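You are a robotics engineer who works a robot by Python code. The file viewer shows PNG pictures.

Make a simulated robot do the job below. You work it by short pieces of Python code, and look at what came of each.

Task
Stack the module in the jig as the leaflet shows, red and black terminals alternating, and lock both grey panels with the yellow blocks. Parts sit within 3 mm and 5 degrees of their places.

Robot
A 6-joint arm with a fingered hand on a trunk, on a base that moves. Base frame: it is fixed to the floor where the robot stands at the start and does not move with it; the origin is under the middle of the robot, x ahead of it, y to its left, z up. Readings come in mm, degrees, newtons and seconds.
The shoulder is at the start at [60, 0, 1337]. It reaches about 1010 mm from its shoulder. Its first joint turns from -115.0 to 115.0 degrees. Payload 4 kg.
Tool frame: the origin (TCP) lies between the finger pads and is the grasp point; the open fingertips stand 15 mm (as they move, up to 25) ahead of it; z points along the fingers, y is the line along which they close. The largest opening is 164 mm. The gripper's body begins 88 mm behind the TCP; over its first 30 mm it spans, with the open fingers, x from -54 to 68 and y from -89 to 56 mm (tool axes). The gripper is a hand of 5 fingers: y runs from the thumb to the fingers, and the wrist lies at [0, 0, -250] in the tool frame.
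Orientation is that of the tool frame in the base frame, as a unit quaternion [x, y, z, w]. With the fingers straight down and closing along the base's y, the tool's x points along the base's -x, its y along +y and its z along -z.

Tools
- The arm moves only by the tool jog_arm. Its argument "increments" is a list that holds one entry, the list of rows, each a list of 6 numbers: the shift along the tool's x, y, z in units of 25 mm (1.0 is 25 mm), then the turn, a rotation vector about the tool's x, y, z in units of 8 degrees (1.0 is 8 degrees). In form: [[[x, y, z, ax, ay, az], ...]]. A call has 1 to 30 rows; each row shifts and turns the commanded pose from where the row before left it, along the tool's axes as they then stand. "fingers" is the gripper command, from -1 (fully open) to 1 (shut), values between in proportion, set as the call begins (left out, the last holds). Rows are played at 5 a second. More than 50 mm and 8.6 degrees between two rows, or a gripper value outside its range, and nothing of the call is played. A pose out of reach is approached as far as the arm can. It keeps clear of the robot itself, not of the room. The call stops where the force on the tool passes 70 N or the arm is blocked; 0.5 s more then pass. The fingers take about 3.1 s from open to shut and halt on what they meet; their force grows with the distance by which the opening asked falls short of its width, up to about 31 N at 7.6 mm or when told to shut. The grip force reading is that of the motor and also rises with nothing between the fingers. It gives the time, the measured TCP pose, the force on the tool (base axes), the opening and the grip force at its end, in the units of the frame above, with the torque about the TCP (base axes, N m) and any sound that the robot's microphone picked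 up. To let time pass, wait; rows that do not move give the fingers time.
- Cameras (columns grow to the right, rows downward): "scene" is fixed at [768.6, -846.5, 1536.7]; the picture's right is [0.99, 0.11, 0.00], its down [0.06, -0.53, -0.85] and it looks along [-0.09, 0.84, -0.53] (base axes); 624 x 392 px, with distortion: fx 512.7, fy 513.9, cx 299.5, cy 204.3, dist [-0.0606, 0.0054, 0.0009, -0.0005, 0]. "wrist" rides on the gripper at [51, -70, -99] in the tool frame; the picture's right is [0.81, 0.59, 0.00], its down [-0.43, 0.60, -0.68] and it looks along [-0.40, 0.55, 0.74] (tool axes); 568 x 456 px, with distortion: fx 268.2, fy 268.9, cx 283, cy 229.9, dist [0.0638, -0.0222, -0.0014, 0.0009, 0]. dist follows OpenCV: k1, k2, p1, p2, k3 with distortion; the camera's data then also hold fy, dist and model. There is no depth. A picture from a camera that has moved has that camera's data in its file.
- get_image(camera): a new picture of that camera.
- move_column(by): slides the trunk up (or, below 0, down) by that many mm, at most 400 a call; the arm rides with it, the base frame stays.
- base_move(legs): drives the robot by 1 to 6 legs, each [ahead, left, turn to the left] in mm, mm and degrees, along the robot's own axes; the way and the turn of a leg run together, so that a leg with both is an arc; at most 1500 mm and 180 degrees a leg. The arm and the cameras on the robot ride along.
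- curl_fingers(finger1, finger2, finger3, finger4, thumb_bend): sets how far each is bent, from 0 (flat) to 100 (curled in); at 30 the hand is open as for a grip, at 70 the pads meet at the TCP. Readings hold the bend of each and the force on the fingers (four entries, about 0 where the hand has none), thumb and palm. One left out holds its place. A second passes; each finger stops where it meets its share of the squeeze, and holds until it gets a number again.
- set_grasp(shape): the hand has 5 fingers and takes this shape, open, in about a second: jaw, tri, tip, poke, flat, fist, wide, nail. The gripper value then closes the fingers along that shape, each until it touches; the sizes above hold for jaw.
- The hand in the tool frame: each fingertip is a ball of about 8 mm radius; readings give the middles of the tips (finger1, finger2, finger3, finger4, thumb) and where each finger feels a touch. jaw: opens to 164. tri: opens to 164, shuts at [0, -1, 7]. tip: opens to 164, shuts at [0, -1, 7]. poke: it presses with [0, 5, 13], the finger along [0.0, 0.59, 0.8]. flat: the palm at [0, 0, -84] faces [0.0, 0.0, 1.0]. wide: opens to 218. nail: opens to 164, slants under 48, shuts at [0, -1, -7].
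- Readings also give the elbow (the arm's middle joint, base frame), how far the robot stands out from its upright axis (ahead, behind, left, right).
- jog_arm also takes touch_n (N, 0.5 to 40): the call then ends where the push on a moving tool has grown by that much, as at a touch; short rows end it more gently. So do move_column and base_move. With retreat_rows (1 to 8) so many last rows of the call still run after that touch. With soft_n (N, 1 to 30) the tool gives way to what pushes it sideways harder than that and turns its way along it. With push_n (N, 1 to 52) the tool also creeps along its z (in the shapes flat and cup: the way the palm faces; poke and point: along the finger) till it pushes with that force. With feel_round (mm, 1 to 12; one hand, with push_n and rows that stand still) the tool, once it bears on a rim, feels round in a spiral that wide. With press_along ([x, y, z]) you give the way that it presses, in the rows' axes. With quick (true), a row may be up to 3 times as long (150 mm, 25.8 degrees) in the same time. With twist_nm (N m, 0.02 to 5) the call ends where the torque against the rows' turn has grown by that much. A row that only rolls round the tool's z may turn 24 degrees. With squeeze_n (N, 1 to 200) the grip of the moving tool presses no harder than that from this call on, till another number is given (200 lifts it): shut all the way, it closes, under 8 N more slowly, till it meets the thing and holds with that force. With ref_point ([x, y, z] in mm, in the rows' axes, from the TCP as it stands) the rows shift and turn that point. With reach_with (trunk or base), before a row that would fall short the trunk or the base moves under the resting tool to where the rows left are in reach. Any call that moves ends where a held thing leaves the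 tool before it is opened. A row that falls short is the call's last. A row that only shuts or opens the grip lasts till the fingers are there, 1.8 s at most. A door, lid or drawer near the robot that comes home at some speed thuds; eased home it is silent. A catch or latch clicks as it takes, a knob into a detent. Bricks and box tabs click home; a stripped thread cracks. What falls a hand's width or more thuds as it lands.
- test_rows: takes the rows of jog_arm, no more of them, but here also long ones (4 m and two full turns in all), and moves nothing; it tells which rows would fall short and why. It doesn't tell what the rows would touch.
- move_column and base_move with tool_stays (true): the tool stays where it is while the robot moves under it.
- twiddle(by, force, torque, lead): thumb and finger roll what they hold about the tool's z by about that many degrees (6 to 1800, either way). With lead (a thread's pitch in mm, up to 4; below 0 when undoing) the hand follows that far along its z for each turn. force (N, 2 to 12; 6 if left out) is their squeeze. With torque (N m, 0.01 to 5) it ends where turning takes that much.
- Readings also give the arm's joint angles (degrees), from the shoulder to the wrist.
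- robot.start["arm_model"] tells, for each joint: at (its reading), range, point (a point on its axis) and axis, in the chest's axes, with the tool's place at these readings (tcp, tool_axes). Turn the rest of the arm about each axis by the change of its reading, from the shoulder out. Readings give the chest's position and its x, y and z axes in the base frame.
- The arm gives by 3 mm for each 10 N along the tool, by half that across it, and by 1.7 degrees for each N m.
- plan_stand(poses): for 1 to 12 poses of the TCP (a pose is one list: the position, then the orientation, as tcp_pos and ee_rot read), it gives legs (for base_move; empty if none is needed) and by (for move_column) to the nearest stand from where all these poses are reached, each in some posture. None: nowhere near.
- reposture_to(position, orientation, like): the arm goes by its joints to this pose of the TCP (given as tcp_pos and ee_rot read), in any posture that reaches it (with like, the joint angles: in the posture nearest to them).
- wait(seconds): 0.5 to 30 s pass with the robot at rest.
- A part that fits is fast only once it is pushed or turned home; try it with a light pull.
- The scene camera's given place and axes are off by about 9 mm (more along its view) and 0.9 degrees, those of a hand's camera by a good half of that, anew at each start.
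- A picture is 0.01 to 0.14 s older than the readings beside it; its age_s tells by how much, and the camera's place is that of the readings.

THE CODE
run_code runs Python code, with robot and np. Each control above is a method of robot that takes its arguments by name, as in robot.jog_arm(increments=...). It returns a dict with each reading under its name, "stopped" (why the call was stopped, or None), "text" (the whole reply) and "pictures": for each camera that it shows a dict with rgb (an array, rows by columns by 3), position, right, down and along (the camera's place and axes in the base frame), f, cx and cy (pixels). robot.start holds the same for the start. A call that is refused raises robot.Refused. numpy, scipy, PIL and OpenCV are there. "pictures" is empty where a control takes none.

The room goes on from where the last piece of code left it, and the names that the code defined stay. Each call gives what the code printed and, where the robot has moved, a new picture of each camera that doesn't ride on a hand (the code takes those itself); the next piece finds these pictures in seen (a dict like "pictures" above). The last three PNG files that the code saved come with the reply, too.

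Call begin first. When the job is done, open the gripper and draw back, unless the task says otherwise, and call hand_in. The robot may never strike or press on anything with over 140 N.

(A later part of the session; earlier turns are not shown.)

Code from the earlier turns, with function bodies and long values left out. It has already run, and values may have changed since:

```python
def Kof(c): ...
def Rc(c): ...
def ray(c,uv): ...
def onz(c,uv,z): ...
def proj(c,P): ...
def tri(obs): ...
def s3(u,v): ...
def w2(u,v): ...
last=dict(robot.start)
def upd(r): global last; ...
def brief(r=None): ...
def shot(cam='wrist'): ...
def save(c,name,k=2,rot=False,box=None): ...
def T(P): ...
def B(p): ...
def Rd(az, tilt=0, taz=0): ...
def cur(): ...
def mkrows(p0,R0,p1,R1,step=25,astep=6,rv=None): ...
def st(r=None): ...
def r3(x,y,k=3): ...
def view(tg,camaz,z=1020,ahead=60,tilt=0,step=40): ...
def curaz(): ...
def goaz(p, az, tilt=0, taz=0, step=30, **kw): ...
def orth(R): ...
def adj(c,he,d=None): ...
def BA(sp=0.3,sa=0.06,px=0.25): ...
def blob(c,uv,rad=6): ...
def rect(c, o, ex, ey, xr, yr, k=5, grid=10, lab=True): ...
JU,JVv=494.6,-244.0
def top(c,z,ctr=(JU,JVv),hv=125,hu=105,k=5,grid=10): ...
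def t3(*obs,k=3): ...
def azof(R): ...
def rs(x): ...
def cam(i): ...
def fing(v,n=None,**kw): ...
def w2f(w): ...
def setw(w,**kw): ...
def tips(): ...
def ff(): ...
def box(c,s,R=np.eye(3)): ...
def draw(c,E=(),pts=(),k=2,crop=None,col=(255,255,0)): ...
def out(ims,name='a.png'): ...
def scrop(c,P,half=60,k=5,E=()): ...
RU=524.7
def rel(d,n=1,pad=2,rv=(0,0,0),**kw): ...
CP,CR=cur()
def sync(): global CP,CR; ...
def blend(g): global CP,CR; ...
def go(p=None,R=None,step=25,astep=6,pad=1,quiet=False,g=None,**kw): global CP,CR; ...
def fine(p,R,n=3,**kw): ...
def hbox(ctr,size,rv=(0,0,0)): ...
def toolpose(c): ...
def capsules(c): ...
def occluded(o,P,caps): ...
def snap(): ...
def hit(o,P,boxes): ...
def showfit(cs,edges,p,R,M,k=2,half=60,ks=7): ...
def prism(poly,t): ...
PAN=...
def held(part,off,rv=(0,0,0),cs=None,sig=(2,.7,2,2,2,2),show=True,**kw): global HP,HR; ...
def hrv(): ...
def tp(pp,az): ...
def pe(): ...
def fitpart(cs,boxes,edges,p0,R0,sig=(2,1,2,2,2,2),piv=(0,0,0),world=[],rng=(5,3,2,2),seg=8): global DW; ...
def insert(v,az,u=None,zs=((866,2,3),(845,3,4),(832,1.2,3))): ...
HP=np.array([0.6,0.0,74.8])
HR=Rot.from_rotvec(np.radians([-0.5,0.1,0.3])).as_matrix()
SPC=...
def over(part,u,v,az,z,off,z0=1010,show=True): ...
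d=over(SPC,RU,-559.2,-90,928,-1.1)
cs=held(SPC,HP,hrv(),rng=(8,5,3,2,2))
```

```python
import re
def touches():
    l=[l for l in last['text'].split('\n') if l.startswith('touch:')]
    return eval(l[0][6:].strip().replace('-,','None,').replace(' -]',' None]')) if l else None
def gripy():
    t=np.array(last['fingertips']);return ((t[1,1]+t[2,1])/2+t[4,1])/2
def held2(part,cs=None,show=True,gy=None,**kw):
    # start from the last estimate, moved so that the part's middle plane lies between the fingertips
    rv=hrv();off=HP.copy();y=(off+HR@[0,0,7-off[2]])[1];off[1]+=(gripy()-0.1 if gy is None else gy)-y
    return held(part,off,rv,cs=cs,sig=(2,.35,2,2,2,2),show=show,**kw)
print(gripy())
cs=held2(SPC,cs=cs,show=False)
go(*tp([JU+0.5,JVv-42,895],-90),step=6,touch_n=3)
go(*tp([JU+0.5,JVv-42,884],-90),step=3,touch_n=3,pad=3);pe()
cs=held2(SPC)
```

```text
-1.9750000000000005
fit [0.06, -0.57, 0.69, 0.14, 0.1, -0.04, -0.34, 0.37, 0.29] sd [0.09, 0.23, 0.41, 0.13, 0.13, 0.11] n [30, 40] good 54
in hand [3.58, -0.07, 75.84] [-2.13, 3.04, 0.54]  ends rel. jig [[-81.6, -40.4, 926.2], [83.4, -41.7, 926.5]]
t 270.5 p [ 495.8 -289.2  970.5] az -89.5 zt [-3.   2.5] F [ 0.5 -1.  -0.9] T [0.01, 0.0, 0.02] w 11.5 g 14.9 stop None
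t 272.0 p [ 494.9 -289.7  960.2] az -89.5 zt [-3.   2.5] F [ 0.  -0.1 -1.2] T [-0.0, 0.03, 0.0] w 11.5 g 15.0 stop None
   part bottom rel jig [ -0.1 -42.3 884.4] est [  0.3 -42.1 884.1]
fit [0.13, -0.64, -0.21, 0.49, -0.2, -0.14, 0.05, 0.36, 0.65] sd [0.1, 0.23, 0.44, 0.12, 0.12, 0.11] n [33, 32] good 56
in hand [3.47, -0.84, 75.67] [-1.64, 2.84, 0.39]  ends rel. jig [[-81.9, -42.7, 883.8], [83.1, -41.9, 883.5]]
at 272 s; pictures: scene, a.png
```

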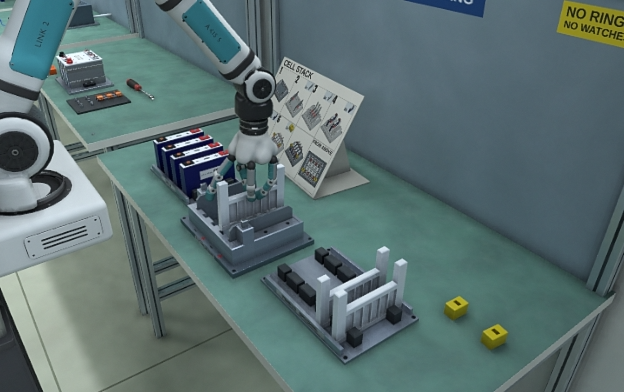

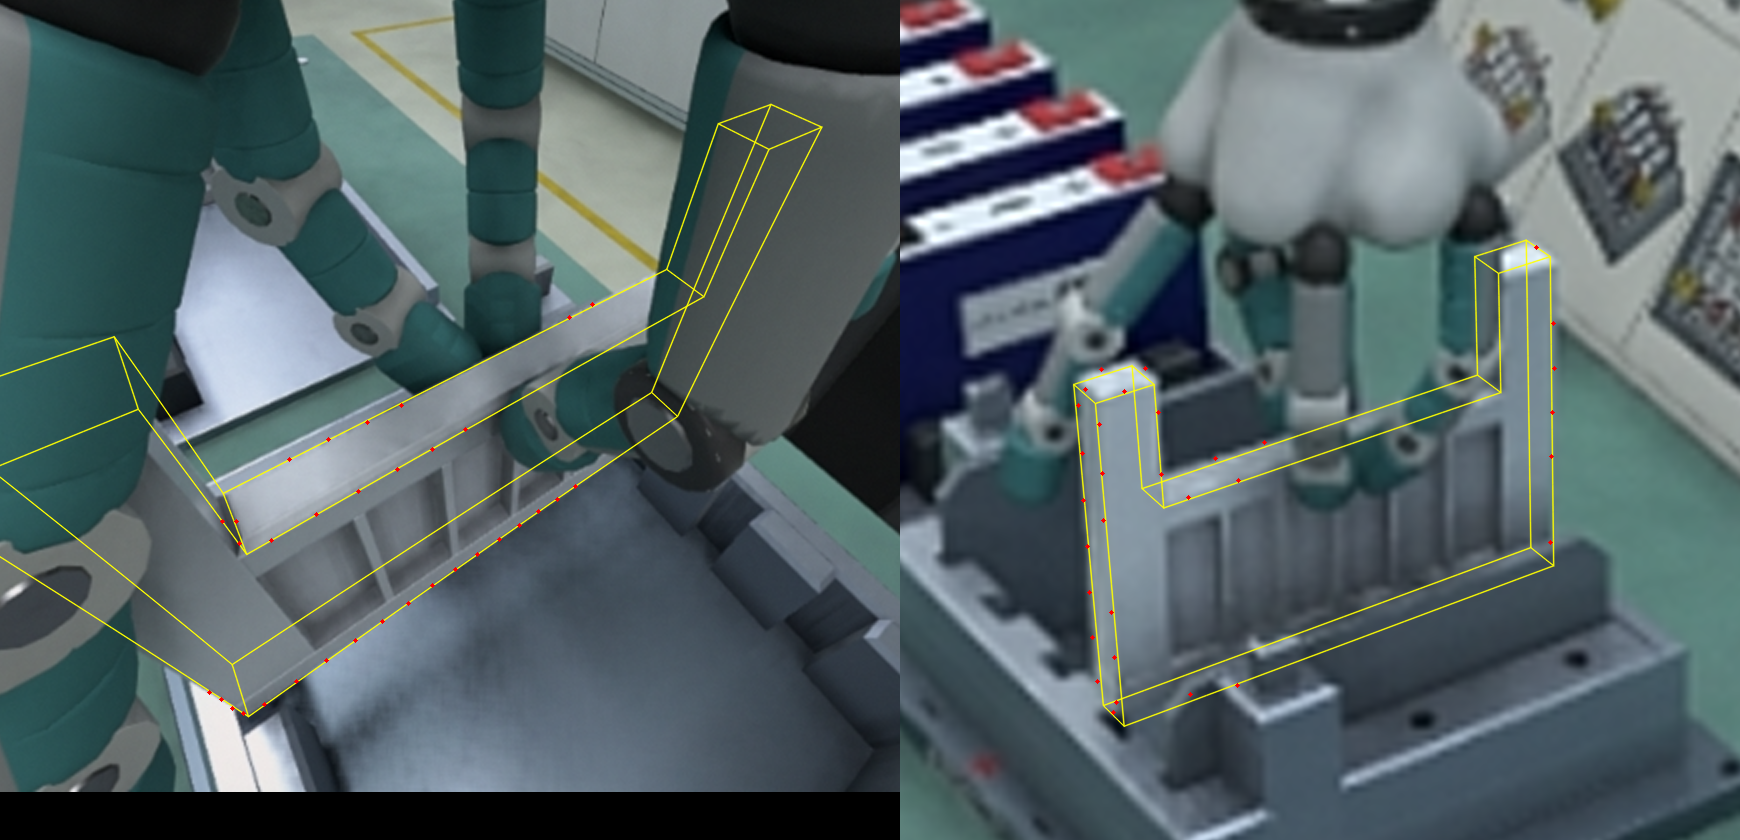

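```python
z=insert(-41.7,-90,u=JU+0.3)
```

```text
t 274.2 p [ 495.6 -288.1  949.7] az -89.4 zt [-2.9  1.4] F [ 1.   1.1 -0.3] T [0.01, -0.03, -0.05] w 11.8 g 15.2 stop stopped in row 8: the force on the tool changed by as much as was asked; the commanded pose now lies on the row's line, as far along as the tool got
   part bottom rel jig [  0.6 -41.3 874. ] est [  0.6 -41.3 874. ]
t 274.7 p [ 495.6 -288.1  949.7] az -89.4 zt [-2.9  1.4] F [ 1.9  0.  -0.1] T [0.01, -0.01, -0.02] w 11.8 g 15.2 stop None
  tips [[88.9, -28.5, 4.6], [8.4, 10.0, 5.7], [-6.8, 9.9, 6.7], [-89.1, -29.7, 4.1], [0.3, -14.1, 6.0]] ff [0.0, 7.2, 11.0, 0.1, 18.1, 0.0] ['touch: [-, [8.6, 5.4, 5.7], [-7.5, 4.8, 7.3], -, [0.7, -9.6, 6.0]]']
at 275 s; pictures: scene
```

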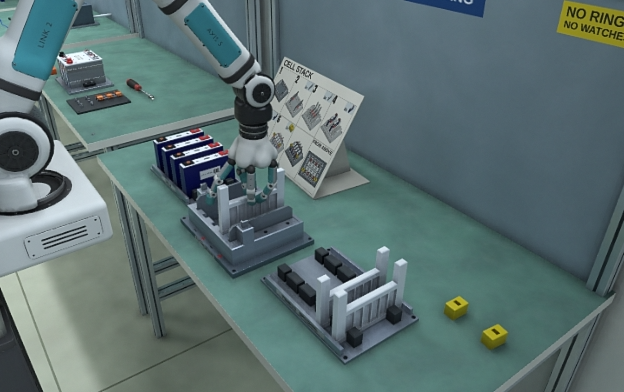

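```python
go(CP+[1.2,0,1.0],step=2,pad=2,g=0.1)
z=insert(-41.7,-90,u=JU+1.4)
```

```text
t 275.5 p [ 497.6 -289.1  950.7] az -89.4 zt [-3.   1.5] F [-0.5 -0.1 -0.7] T [0.03, 0.0, -0.03] w 11.7 g 15.1 stop None
t 276.9 p [ 496.4 -288.2  941.2] az -89.4 zt [-3.   1.5] F [ 0.1  0.2 -1.4] T [-0.04, 0.0, -0.02] w 11.8 g 14.6 stop None
   part bottom rel jig [  1.3 -41.4 865.5] est [  1.4 -41.6 865.9]
t 278.9 p [ 496.2 -289.4  920.6] az -89.5 zt [-3.   1.6] F [-0.2  0.1 -0.4] T [0.02, -0.01, 0.0] w 11.9 g 15.3 stop None
   part bottom rel jig [  1.2 -42.4 844.9] est [  1.4 -41.8 845. ]
t 281.3 p [ 496.8 -288.1  910.9] az -89.3 zt [-3.1  1.6] F [-2.1  0.9  0. ] T [0.05, 0.02, 0.03] w 11.2 g 14.1 stop stopped in row 10: the force on the tool changed by as much as was asked; the commanded pose now lies on the row's line, as far along as the tool got
   part bottom rel jig [  1.6 -41.1 835.2] est [  1.6 -41.1 835.2]
t 281.8 p [ 496.8 -288.2  910.9] az -89.3 zt [-3.   1.5] F [-1.8  1.  -0.4] T [0.02, -0.04, 0.02] w 11.2 g 15.6 stop None
  tips [[88.9, -28.5, 4.6], [8.4, 10.0, 5.7], [-8.0, 10.7, 7.9], [-89.1, -29.7, 4.1], [-0.3, -14.6, 7.0]] ff [0.1, 6.5, 11.1, 0.1, 17.8, 0.0] ['touch: [-, [8.3, 4.6, 6.5], [-7.3, 5.1, 7.1], -, [-0.3, -9.1, 7.4]]']
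at 282 s; pictures: scene
```

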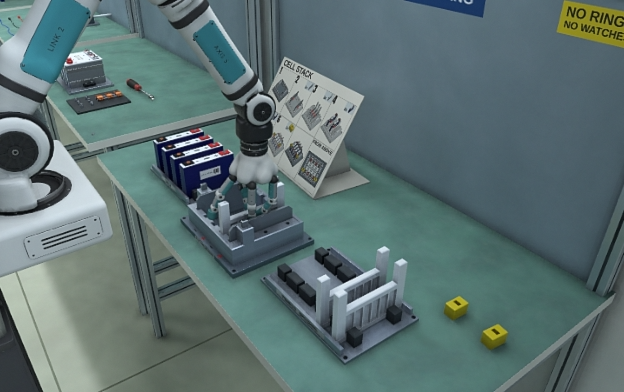

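```python
go(CP+[-0.6,0,0],g=0.1)
setw(19);st();ff()
go(CP+[0,0,25],step=4,touch_n=4)
go(CP*[1,1,0]+[0,0,1000],Rd(-90),step=12,touch_n=4,pad=2)
cs=snap()
pp,RR,M=fitpart(cs,SPC['boxes'],SPC['edges'],np.array([JU,JVv-42,836.]),Rd(-90),sig=(2,2,2,2,2,1));print(pp-[JU,JVv,0])
showfit(cs,SPC['edges'],pp,RR,M,half=70,ks=6)
setw(28)
d=over(SPC,RU,-607.0,-90,928,-1.5,show=False);print(d)
```

```text
t 282.3 p [ 496.7 -287.6  911. ] az -89.4 zt [-3.   1.5] F [-0.6  0.4 -0.5] T [-0.0, -0.04, 0.03] w 11.2 g 14.9 stop None
t 285.1 p [ 494.3 -287.7  912.4] az -89.4 zt [-2.9  1.4] F [-0.9  3.3  2. ] T [-0.08, 0.0, 0.05] w 18.0 g 0.0 stop None
  tips [[88.9, -28.5, 4.6], [10.1, 13.1, 6.0], [-10.2, 13.9, 6.4], [-89.1, -29.7, 4.1], [0.4, -16.9, 6.8]] ff [0.0, 4.1, 0.0, 0.0, 0.0, 0.0] ['touch: [-, [19.8, 34.3, -4.2], -, -, -]']
t 286.9 p [ 495.3 -288.4  937.5] az -89.4 zt [-2.9  1.4] F [-0.1 -0.  -0.2] T [-0.01, 0.03, 0.01] w 19.4 g 0.1 stop None
t 290.0 p [ 494.7 -288.7  999.4] az -90.4 zt [0.1 0.1] F [ 0.2 -0.3  0.3] T [0.01, -0.01, 0.01] w 19.4 g 0.1 stop None
fit [-0.29, 0.08, 0.72, -0.32, -0.02, 0.04, 0.65, -0.68, -0.37] sd [0.19, 0.15, 0.58, 0.1, 0.12, 0.09] n [51, 37] good 79
[ -0.3 -42.1 835.3]
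t 294.8 p [ 523.6 -610.9 1008.6] az -90.3 zt [-0.   0.3] F [ 0.1 -0.1 -0.4] T [0.03, 0.04, -0.01] w 28.1 g 0.1 stop None
t 298.6 p [ 525.1 -607.1  931.8] az -89.9 zt [-0.   0.3] F [-0.2  0.6  0.2] T [-0.03, 0.01, 0.02] w 28.1 g 0.0 stop None
t 300.1 p [ 525.6 -608.   927.7] az -89.8 zt [ 0.1 -0.4] F [1.  0.6 0.2] T [0.01, 0.01, -0.01] w 28.1 g 0.1 stop None
  est [ 525.  -608.4  927.9] az -89.94 [0.03, -0.12]
  tips [[110.9, -35.3, -8.9], [13.8, 16.9, 5.9], [-13.5, 18.3, 6.4], [-111.9, -37.2, -9.9], [-0.4, -21.9, 6.9]] ff [0.0, 0.0, 0.0, 0.0, 0.1, 0.0] []
fit [-0.1, -0.16, -0.62, -0.52, 0.1, -0.26, 0.74, -0.17, 0.25] sd [0.15, 0.17, 0.41, 0.12, 0.08, 0.09] n [51, 28] good 68
[ 524.6 -606.8  830.6] [ 524.5 -606.2  900.6] tool [ 523.7 -607.4  928.8]
[  0.7   1.2 -28.2]
at 300 s; pictures: scene, a.png
```

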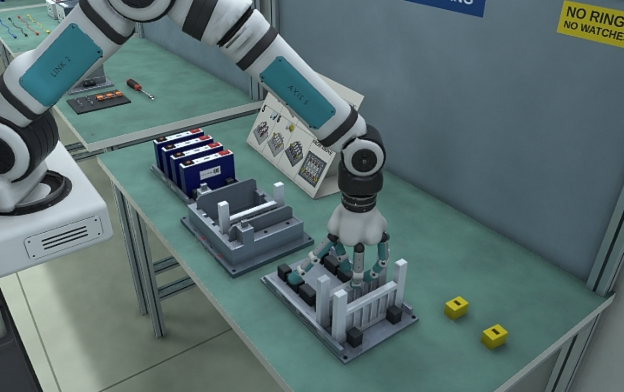

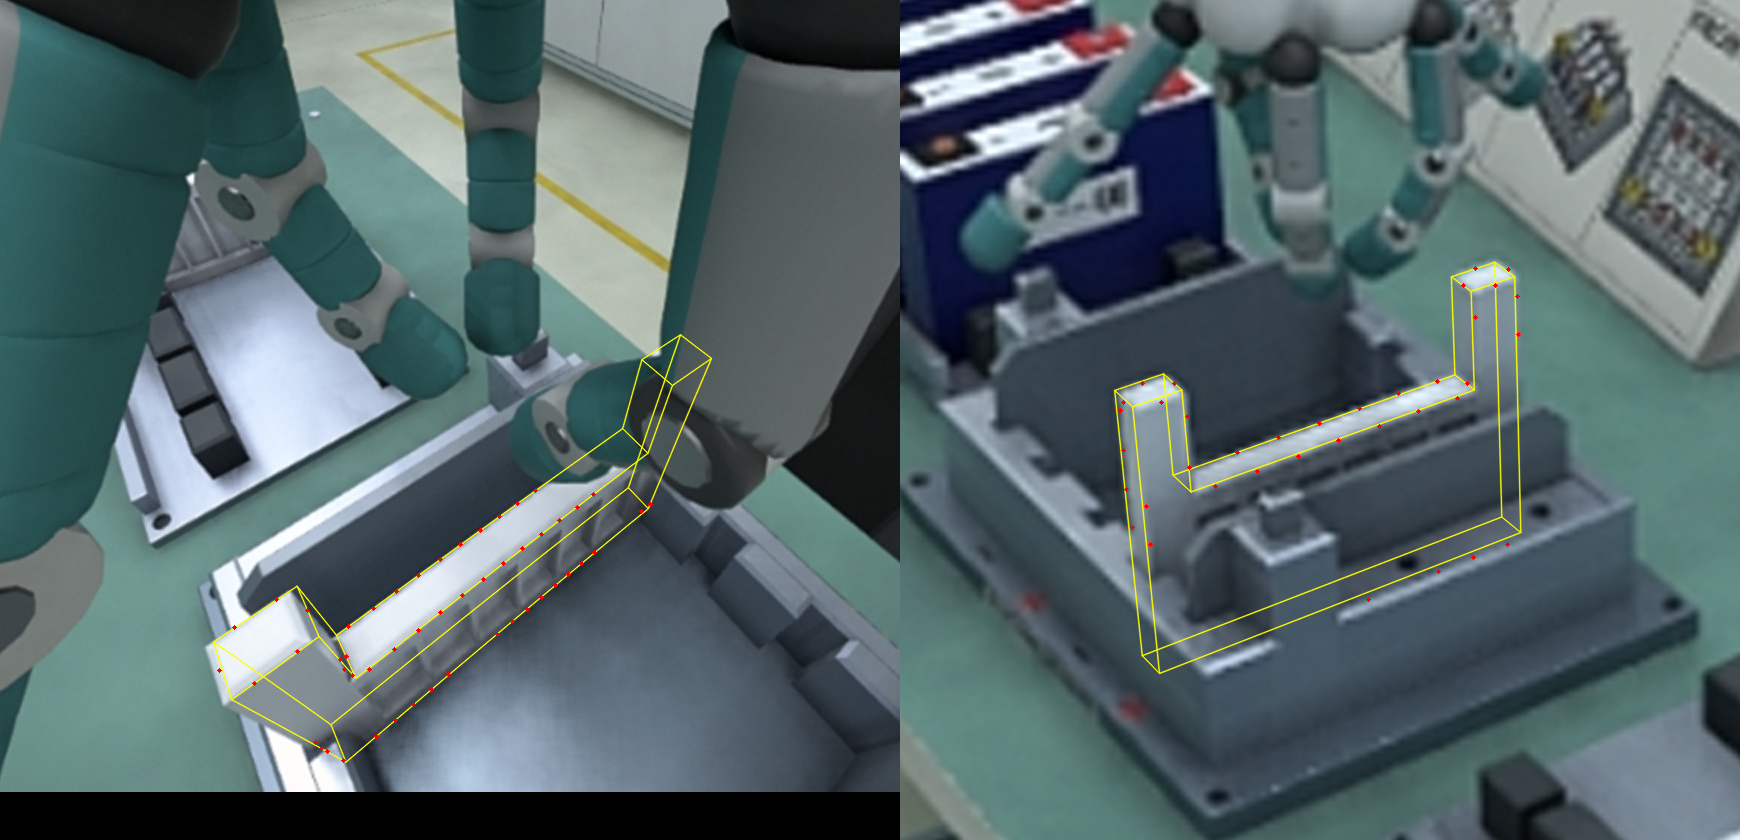

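```python
for P_ in (SPC,PAN):
    P_['L']=166
    P_['edges']=[tuple(np.array([np.sign(q[0])*83 if abs(q[0])>82 else q[0],q[1],q[2]]) for q in e) for e in P_['edges']]
def pick_spacer(d,v):
    global HP,HR
    go(CP*[1,1,0]+[0.7*d[0],0.7*(d[1]-2.0),906.5],Rd(-90),step=4,touch_n=4,g=0.2)
    r=fing(1,3,squeeze_n=15);r=fing(1,3);st();ff()
    assert 8<r['width']<15
    go(CP+[0,0,32],step=5,pad=1);ff()
    go(CP*[1,1,0]+[0,0,1040],step=12,pad=1)
    go([JU,JVv+v-2,1040],Rd(-90),step=15,pad=1)
    go([JU,JVv+v-2,1035],Rd(-90),step=8,pad=3);ff()
    cs=held(SPC,[0,gripy(),76],(0,0,0),rng=(12,8,5,3,2,2),sig=(2,.5,2,3,3,2),show=False)
    return held2(SPC,cs=cs)
cs=pick_spacer(d,0)
```

```text
t 301.8 p [ 525.1 -610.3  906.6] az -89.9 zt [-0.1 -0.2] F [0.1 0.1 0. ] T [0.04, -0.02, -0.02] w 28.1 g 0.0 stop None
t 304.5 p [ 525.1 -610.2  906.6] az -89.9 zt [-0.1 -0.2] F [ 0.3 -0.5 -0.7] T [0.04, -0.01, 0.0] w 12.5 g 15.2 stop None
  tips [[95.1, -30.2, 2.7], [7.1, 10.5, 6.8], [-7.3, 11.1, 5.0], [-100.1, -33.4, 0.2], [-0.4, -14.5, 6.4]] ff [0.0, 7.2, 8.8, 0.1, 14.5, 0.0] ['touch: [-, [6.4, 5.3, 5.3], [-6.1, 5.2, 6.7], -, [-0.8, -9.3, 6.5]]']
t 306.3 p [ 525.8 -607.6  939. ] az -89.9 zt [-0.1 -0.2] F [ 0.1  0.3 -0.7] T [0.03, 0.0, -0.04] w 12.5 g 15.1 stop None
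  tips [[95.1, -30.2, 2.7], [7.1, 10.5, 6.8], [-6.6, 9.7, 5.6], [-98.3, -32.5, 1.1], [-0.4, -14.5, 6.4]] ff [0.0, 7.4, 9.0, 0.0, 15.6, 0.0] ['touch: [-, [6.0, 6.0, 5.6], [-6.8, 4.8, 6.0], -, [-0.6, -9.2, 6.9]]']
t 308.4 p [ 526.8 -608.3 1041.5] az -89.9 zt [-0.  -0.4] F [ 0.8 -0.7 -0.4] T [0.01, 0.01, 0.01] w 12.8 g 15.7 stop None
t 314.4 p [ 491.8 -245.8 1040.4] az -90.1 zt [-0.3  0.5] F [ 0.   0.  -0.8] T [0.02, 0.02, 0.03] w 12.5 g 15.0 stop None
t 315.4 p [ 495.6 -245.1 1034.1] az -90.1 zt [0.1 0.1] F [ 0.   0.9 -0.4] T [-0.03, -0.01, -0.01] w 13.1 g 15.1 stop None
  tips [[95.1, -30.2, 2.7], [8.2, 11.3, 6.1], [-8.3, 10.0, 6.1], [-98.3, -32.5, 1.1], [-0.4, -14.5, 6.4]] ff [0.0, 8.1, 9.0, 0.0, 16.8, 0.1] ['touch: [-, [7.8, 5.0, 6.2], [-8.2, 5.8, 6.1], -, [-0.3, -9.2, 5.5]]']
fit [0.56, -0.41, 0.92, -1.95, 1.16, 1.19, -0.19, 0.18, -0.1] sd [0.14, 0.29, 0.47, 0.13, 0.13, 0.12] n [34, 37] good 63
in hand [1.93, 0.03, 76.87] [-1.95, 1.16, 1.19]  ends rel. jig [[-81.2, -0.8, 958.1], [84.7, -3.8, 962.0]]
fit [0.02, -0.24, 0.14, 0.05, -0.01, -0.01, -0.18, 0.24, -0.0] sd [0.13, 0.24, 0.43, 0.13, 0.13, 0.12] n [34, 37] good 63
in hand [1.95, 0.07, 77.02] [-1.9, 1.15, 1.18]  ends rel. jig [[-81.2, -0.9, 957.9], [84.8, -3.9, 961.8]]
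at 315 s; pictures: scene, a.png
```

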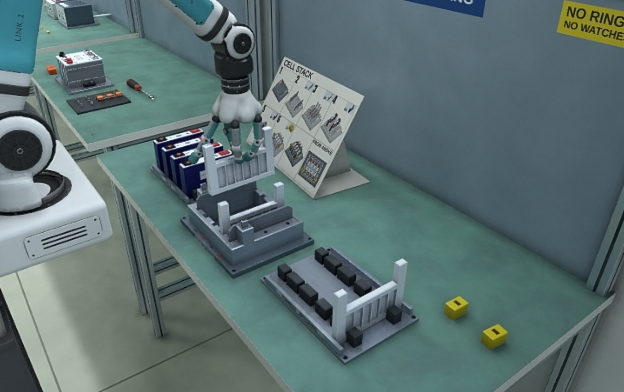

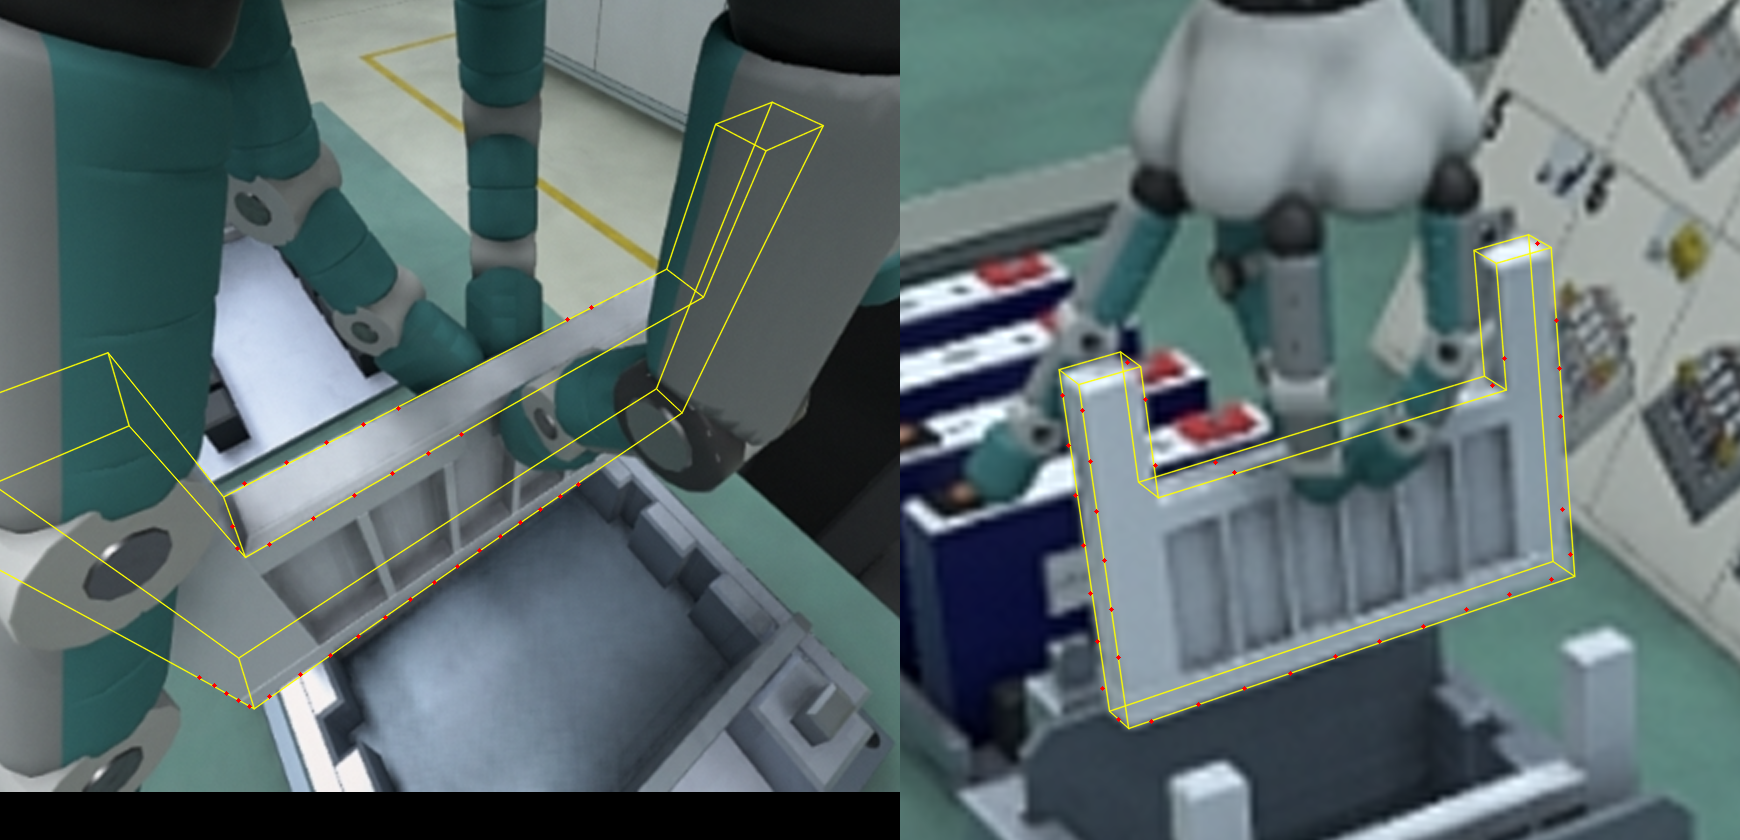

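```python
def meanF(t=0.8):
    upd(robot.wait(seconds=t));return T(last['force'])
def insert2(v,az,u,zend=832,wt=0.8,tn=3.5,tries=4,zok=838.5):
    off=np.zeros(2)
    for k in range(tries):
        z0=(CP+CR@HP)[2]
        for z,stp in ((866,2),(zend+13,3),(zend,1.2)):
            if z>z0-0.5: continue
            r=go(*tp([u+off[0],JVv+v+off[1],z],az),step=stp,touch_n=tn,pad=1,g=0.2,quiet=True)
            if r['stopped']: break
        F=meanF();z=(cur()[0]+cur()[1]@HP)[2];print('  try',k,'z %.1f'%z,'F',F,'T',T(last['torque']).round(2).tolist(),'off',off);ff()
        if z<zok or not r['stopped']: break
        n=np.linalg.norm(F[:2])
        if n<0.7: break
        off+=F[:2]/n*1.0;go(CP+np.r_[F[:2]/n*1.0,1.0],step=2,pad=1,g=0.1,quiet=True)
    return z
def approach(part,v,az,u,**kw):
    go(*tp([u,JVv+v,(CP+CR@HP)[2]],az),step=5,astep=2)
    r=go(*tp([u,JVv+v,895],az),step=6,touch_n=3.5);assert not r['stopped']
    r=go(*tp([u,JVv+v,884],az),step=3,touch_n=3.5,pad=3);pe();assert not r['stopped']
    return held2(part,**kw)
cs=approach(SPC,0,-90,JU+0.5)
z=insert2(0,-90,JU+0.5)
```

```text
t 316.2 p [ 494.1 -246.2 1035.9] az -88.6 zt [-1.1  1.7] F [ 0.2 -0.1 -1.3] T [-0.0, 0.01, -0.01] w 13.1 g 14.8 stop None
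t 319.4 p [ 494.8 -247.4  974. ] az -88.6 zt [-1.1  1.7] F [-0.9  0.7 -0.5] T [-0.02, 0.02, 0.0] w 13.0 g 15.2 stop None
t 321.3 p [ 494.3 -247.7  960.8] az -89.0 zt [-1.   1.5] F [-0.3  0.5 -0.7] T [-0.01, 0.01, -0.01] w 13.2 g 14.9 stop None
   part bottom rel jig [  0.3  -1.8 883.8] est [  0.4  -0.5 883.9]
fit [0.03, -0.19, -0.18, 0.38, 0.72, -0.04, -0.9, 0.06, -0.65] sd [0.13, 0.23, 0.42, 0.12, 0.13, 0.11] n [32, 30] good 58
in hand [2.87, -0.53, 76.83] [-1.53, 1.87, 1.12]  ends rel. jig [[-81.6, -1.5, 882.8], [84.4, -2.1, 885.0]]
t 323.4 p [ 494.9 -245.7  950.7] az -89.2 zt [-1.5  1.8] F [-1.9 -1.4  2. ] T [-0.03, -0.0, -0.01] w 12.3 g 15.2 stop stopped in row 8: the force on the tool changed by as much as was asked; the commanded pose now lies on the row's line, as far along as the tool got
  try 0 z 874.0 F [-1.9  0.6  1.7] T [-0.03, -0.02, -0.01] off [0. 0.]
  tips [[95.1, -30.2, 2.7], [7.8, 11.5, 5.8], [-8.3, 10.0, 6.1], [-98.3, -32.5, 1.1], [0.4, -14.6, 5.8]] ff [0.0, 8.6, 9.7, 0.1, 18.0, 0.1] ['touch: [-, [7.8, 4.8, 5.5], [-8.3, 5.7, 6.4], -, [-0.2, -9.2, 6.1]]']
t 326.2 p [ 493.3 -246.4  949.7] az -89.1 zt [-1.8  1.8] F [-3.1 -0.6  2.1] T [0.02, -0.04, 0.0] w 13.0 g 14.6 stop stopped in row 3: the force on the tool changed by as much as was asked; the commanded pose now lies on the row's line, as far along as the tool got
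  try 1 z 873.0 F [-2.8  1.   1.8] T [0.0, 0.0, 0.01] off [-1.   0.3]
  tips [[95.1, -30.2, 2.7], [7.9, 9.7, 5.8], [-8.3, 10.0, 6.1], [-98.3, -32.5, 1.1], [0.4, -14.6, 5.8]] ff [0.1, 8.0, 9.0, 0.1, 16.9, 0.0] ['touch: [-, [7.8, 4.7, 6.3], [-7.6, 4.3, 6.3], -, [-0.2, -8.7, 5.9]]']
t 329.1 p [ 493.9 -246.   949.1] az -89.1 zt [-1.8  1.8] F [-0.8  0.7  0.7] T [-0.01, -0.04, -0.01] w 13.0 g 15.1 stop stopped in row 3: the force on the tool changed by as much as was asked; the commanded pose now lies on the row's line, as far along as the tool got
  try 2 z 872.5 F [-1.5  0.4  1.3] T [0.01, -0.01, 0.01] off [-1.9  0.6]
  tips [[95.1, -30.2, 2.7], [7.7, 9.7, 6.3], [-8.3, 10.0, 6.1], [-98.3, -32.5, 1.1], [0.4, -14.6, 5.8]] ff [0.0, 7.7, 9.0, 0.1, 16.5, 0.0] ['touch: [-, [7.9, 4.9, 5.7], [-8.1, 5.2, 6.1], -, [-0.8, -9.0, 6.0]]']
t 334.0 p [ 491.9 -245.4  931.4] az -88.7 zt [-2.   1.1] F [ 3.3 -0.4 -1.9] T [0.01, -0.06, -0.04] w 12.8 g 14.8 stop stopped in row 6: the force on the tool changed by as much as was asked; the commanded pose now lies on the row's line, as far along as the tool got
  try 3 z 854.4 F [ 2.6  0.2 -2.7] T [0.0, -0.06, -0.03] off [-2.9  0.9]
  tips [[95.1, -30.2, 2.7], [8.3, 11.3, 6.5], [-6.7, 9.7, 6.0], [-98.3, -32.5, 1.1], [0.4, -14.6, 5.8]] ff [0.0, 7.2, 9.4, 0.1, 16.7, 0.0] ['touch: [-, [8.3, 4.1, 5.7], [-6.5, 5.0, 6.0], -, [0.4, -9.0, 6.3]]']
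at 336 s; pictures: scene, a.png
```

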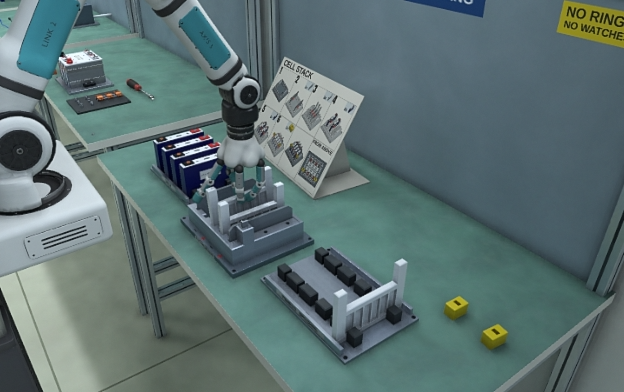

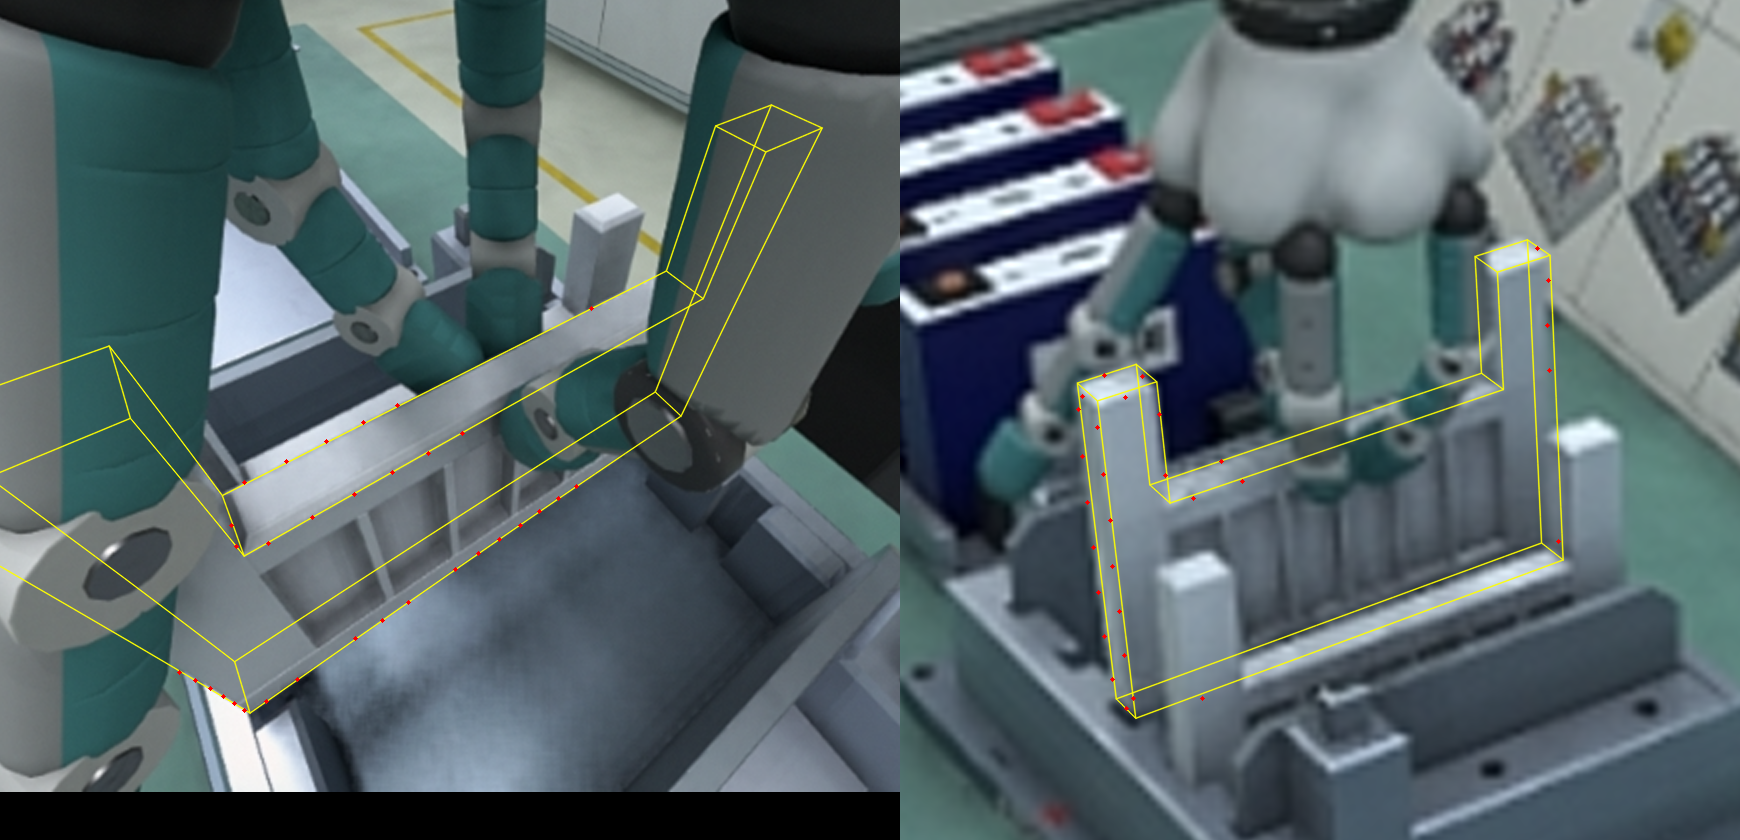

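```python
go(CP+[1.0,0,0],g=0.1);print(meanF())
z=insert2(0.6,-90,JU-0.3,tn=4)
cs=held2(SPC)
```

```text
t 336.6 p [ 494.1 -246.8  933.2] az -88.6 zt [-2.1  1. ] F [ 0.5 -0.5 -0.3] T [-0.01, -0.01, -0.02] w 13.0 g 15.1 stop None
[ 0.5 -0.6 -1. ]
t 341.9 p [ 494.7 -245.2  911.7] az -89.1 zt [-1.7  1.7] F [2.5 0.2 0. ] T [-0.03, -0.01, 0.02] w 13.0 g 14.8 stop stopped in row 12: the force on the tool changed by as much as was asked; the commanded pose now lies on the row's line, as far along as the tool got
  try 0 z 835.3 F [2.1 0.3 0.9] T [0.01, 0.01, 0.02] off [0. 0.]
  tips [[95.1, -30.2, 2.7], [8.3, 11.3, 6.5], [-7.1, 10.1, 5.6], [-98.3, -32.5, 1.1], [0.4, -14.6, 5.8]] ff [0.0, 6.9, 9.7, 0.0, 16.4, 0.0] ['touch: [-, [7.8, 5.3, 6.7], [-6.1, 5.1, 6.0], -, [0.2, -9.8, 6.1]]']
fit [-0.85, -0.28, 0.03, -0.63, 0.5, -0.37, 0.23, -0.0, -0.06] sd [0.11, 0.24, 0.43, 0.12, 0.13, 0.12] n [32, 25] good 49
in hand [2.62, 0.33, 76.85] [-2.18, 2.36, 0.76]  ends rel. jig [[-83.0, -0.3, 834.8], [83.0, 0.1, 837.0]]
at 343 s; pictures: scene, a.png
```

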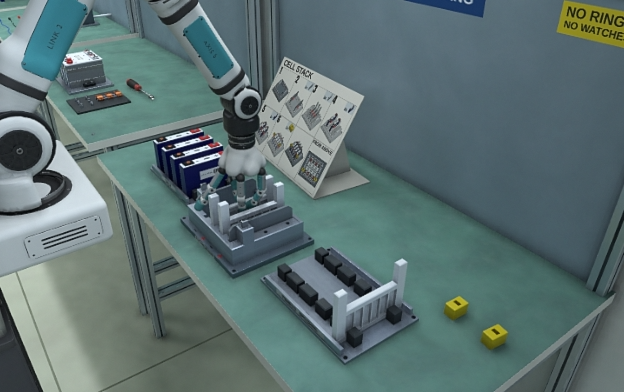

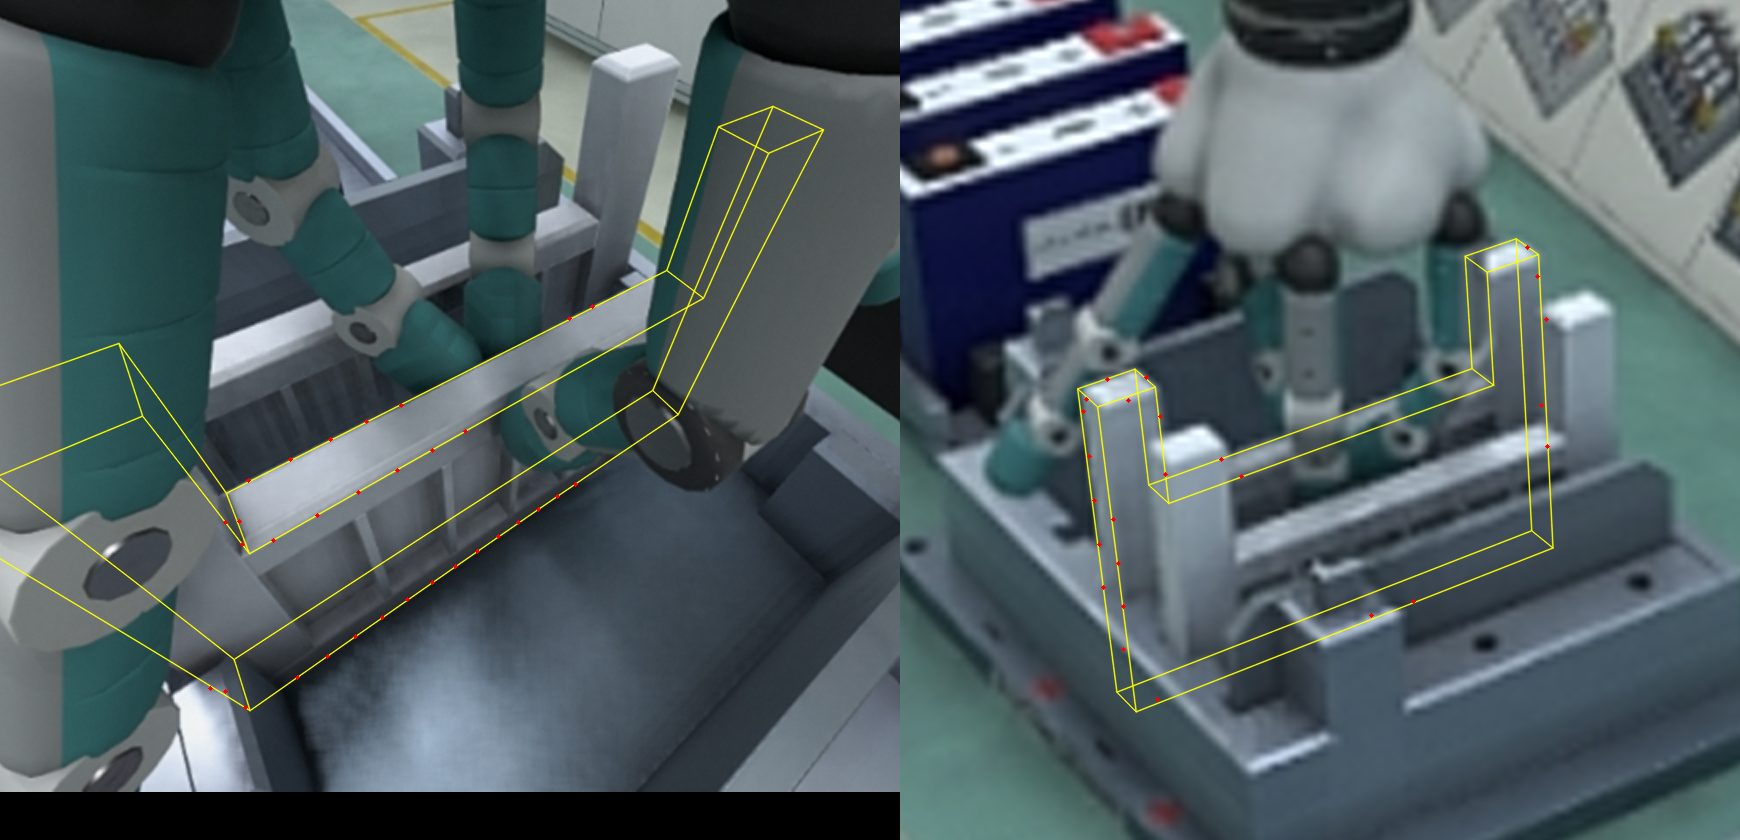

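```python
go(CP+[0.6,0,0],g=0.1)
setw(20);st();ff()
go(CP+[0,0,25],step=4,touch_n=4)
go(CP*[1,1,0]+[0,0,1005],Rd(-90),step=12,touch_n=4,pad=2)
setw(28)
d=over(SPC,RU,-655.0,-90,928,-1.8,show=False);print(d)
cs=pick_spacer(d,42)
```

```text
t 343.6 p [ 494.5 -245.5  912.1] az -89.1 zt [-1.5  1.8] F [ 3.6 -0.1  0.5] T [-0.04, -0.0, 0.0] w 13.0 g 15.4 stop None
t 346.3 p [ 493.2 -246.5  912.7] az -89.2 zt [-1.6  1.7] F [ 0.4 -0.9  0.6] T [0.0, 0.0, -0.01] w 20.3 g 0.1 stop None
  tips [[108.1, -34.9, -7.4], [9.3, 15.0, 6.1], [-10.4, 14.6, 6.8], [-112.1, -37.3, -11.3], [0.1, -18.7, 7.0]] ff [0.0, 0.0, 0.0, 0.0, 0.0, 0.1] []
t 348.3 p [ 494.  -246.2  937.9] az -89.2 zt [-1.6  1.7] F [-0.1 -0.3 -0.3] T [-0.05, -0.01, -0.03] w 20.3 g 0.1 stop None
t 351.6 p [ 493.5 -246.9 1005.5] az -89.7 zt [-0.1 -0.3] F [ 0.1 -0.3  0.7] T [0.03, 0.0, 0.0] w 20.3 g 0.0 stop None
t 357.3 p [ 524.2 -655.2 1011. ] az -89.5 zt [-0.1  0. ] F [-0.1 -1.3  0.9] T [0.0, 0.0, 0.01] w 28.8 g 0.0 stop None
t 360.8 p [ 524.7 -656.7  929.7] az -90.1 zt [-0.2  0.1] F [ 0.5 -0.5 -0.3] T [0.02, -0.01, -0.02] w 28.8 g 0.1 stop None
t 361.8 p [ 526.9 -656.5  927.4] az -90.2 zt [0.6 0.3] F [-0.8 -0.1 -0.2] T [0.03, 0.02, 0.01] w 28.8 g 0.1 stop None
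  est [ 525.4 -656.7  927.8] az -90.05 [0.18, 0.08]
  tips [[108.1, -34.9, -7.4], [12.8, 18.3, 6.6], [-12.9, 18.2, 5.9], [-112.1, -37.3, -11.3], [0.0, -21.5, 7.0]] ff [0.0, 0.1, 0.1, 0.0, 0.0, 0.1] []
fit [1.13, 1.44, 0.16, -0.79, 0.3, -0.13, -0.37, -0.14, -0.42] sd [0.16, 0.19, 0.47, 0.13, 0.13, 0.11] n [39, 28] good 59
[ 525.8 -656.4  829.8] [ 525.5 -655.5  899.8] tool [ 526.6 -658.2  926.3]
[ -1.1   2.7 -26.5]
t 363.4 p [ 525.5 -656.6  906.1] az -90.2 zt [ 0.  -0.3] F [-1.1 -1.1  0.6] T [-0.05, -0.01, 0.01] w 28.8 g 0.0 stop None
t 366.1 p [ 525.5 -656.6  905.9] az -90.2 zt [ 0.1 -0.1] F [-0.4 -0.6 -0.8] T [0.02, 0.01, 0.02] w 13.3 g 14.9 stop None
  tips [[88.8, -28.5, 4.9], [7.5, 11.0, 6.1], [-6.9, 10.9, 6.0], [-89.4, -29.5, 5.1], [-0.4, -13.0, 6.6]] ff [0.1, 7.4, 8.0, 0.0, 14.6, 0.0] ['touch: [-, [6.8, 5.4, 6.3], [-7.1, 6.3, 6.1], -, [0.2, -8.0, 6.5]]']
t 367.8 p [ 525.  -656.5  938.7] az -90.1 zt [ 0.2 -0.2] F [-1.4  0.6 -0.6] T [0.01, -0.01, 0.01] w 13.1 g 14.5 stop None
  tips [[88.8, -28.5, 4.9], [8.6, 11.5, 5.7], [-6.9, 10.9, 6.0], [-89.4, -29.5, 5.1], [-0.4, -13.0, 6.6]] ff [0.1, 8.1, 8.3, 0.0, 15.7, 0.0] ['touch: [-, [6.2, 6.0, 6.2], [-8.0, 6.6, 5.9], -, [0.1, -8.5, 6.5]]']
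t 370.1 p [ 523.6 -656.8 1039. ] az -90.1 zt [ 0.2 -0.2] F [-0.1 -1.1 -0.5] T [0.01, 0.03, 0.0] w 13.2 g 15.2 stop None
t 378.0 p [ 496.9 -203.7 1041.7] az -90.2 zt [-0.1  0.3] F [ 0.8  0.1 -1. ] T [0.02, 0.01, 0.02] w 13.1 g 14.8 stop None
t 378.9 p [ 495.1 -203.9 1036.3] az -90.2 zt [ 0.2 -0.1] F [-0.4  0.3 -0.7] T [-0.06, 0.0, 0.01] w 13.1 g 15.0 stop None
  tips [[88.8, -28.5, 4.9], [8.0, 10.8, 6.2], [-8.6, 11.7, 4.8], [-89.4, -29.5, 5.1], [-0.3, -13.2, 5.6]] ff [0.0, 7.9, 8.1, 0.0, 16.0, 0.0] ['touch: [-, [8.0, 5.5, 5.4], [-7.8, 5.2, 6.3], -, [0.2, -8.8, 5.9]]']
fit [-0.18, -0.51, 0.54, -1.73, 0.58, -0.7, -0.15, 0.64, 0.69] sd [0.12, 0.3, 0.45, 0.16, 0.12, 0.13] n [32, 40] good 62
in hand [0.53, 0.59, 76.51] [-1.73, 0.58, -0.7]  ends rel. jig [[-81.7, 37.4, 958.9], [84.2, 39.1, 961.2]]
fit [0.17, -0.27, 0.21, 0.07, -0.08, 0.02, -0.31, 0.74, 0.71] sd [0.13, 0.25, 0.41, 0.14, 0.13, 0.14] n [32, 41] good 60
in hand [0.6, 0.67, 76.73] [-1.66, 0.5, -0.68]  ends rel. jig [[-81.7, 37.3, 958.8], [84.3, 39.0, 960.9]]
at 379 s; pictures: scene, a.png
```

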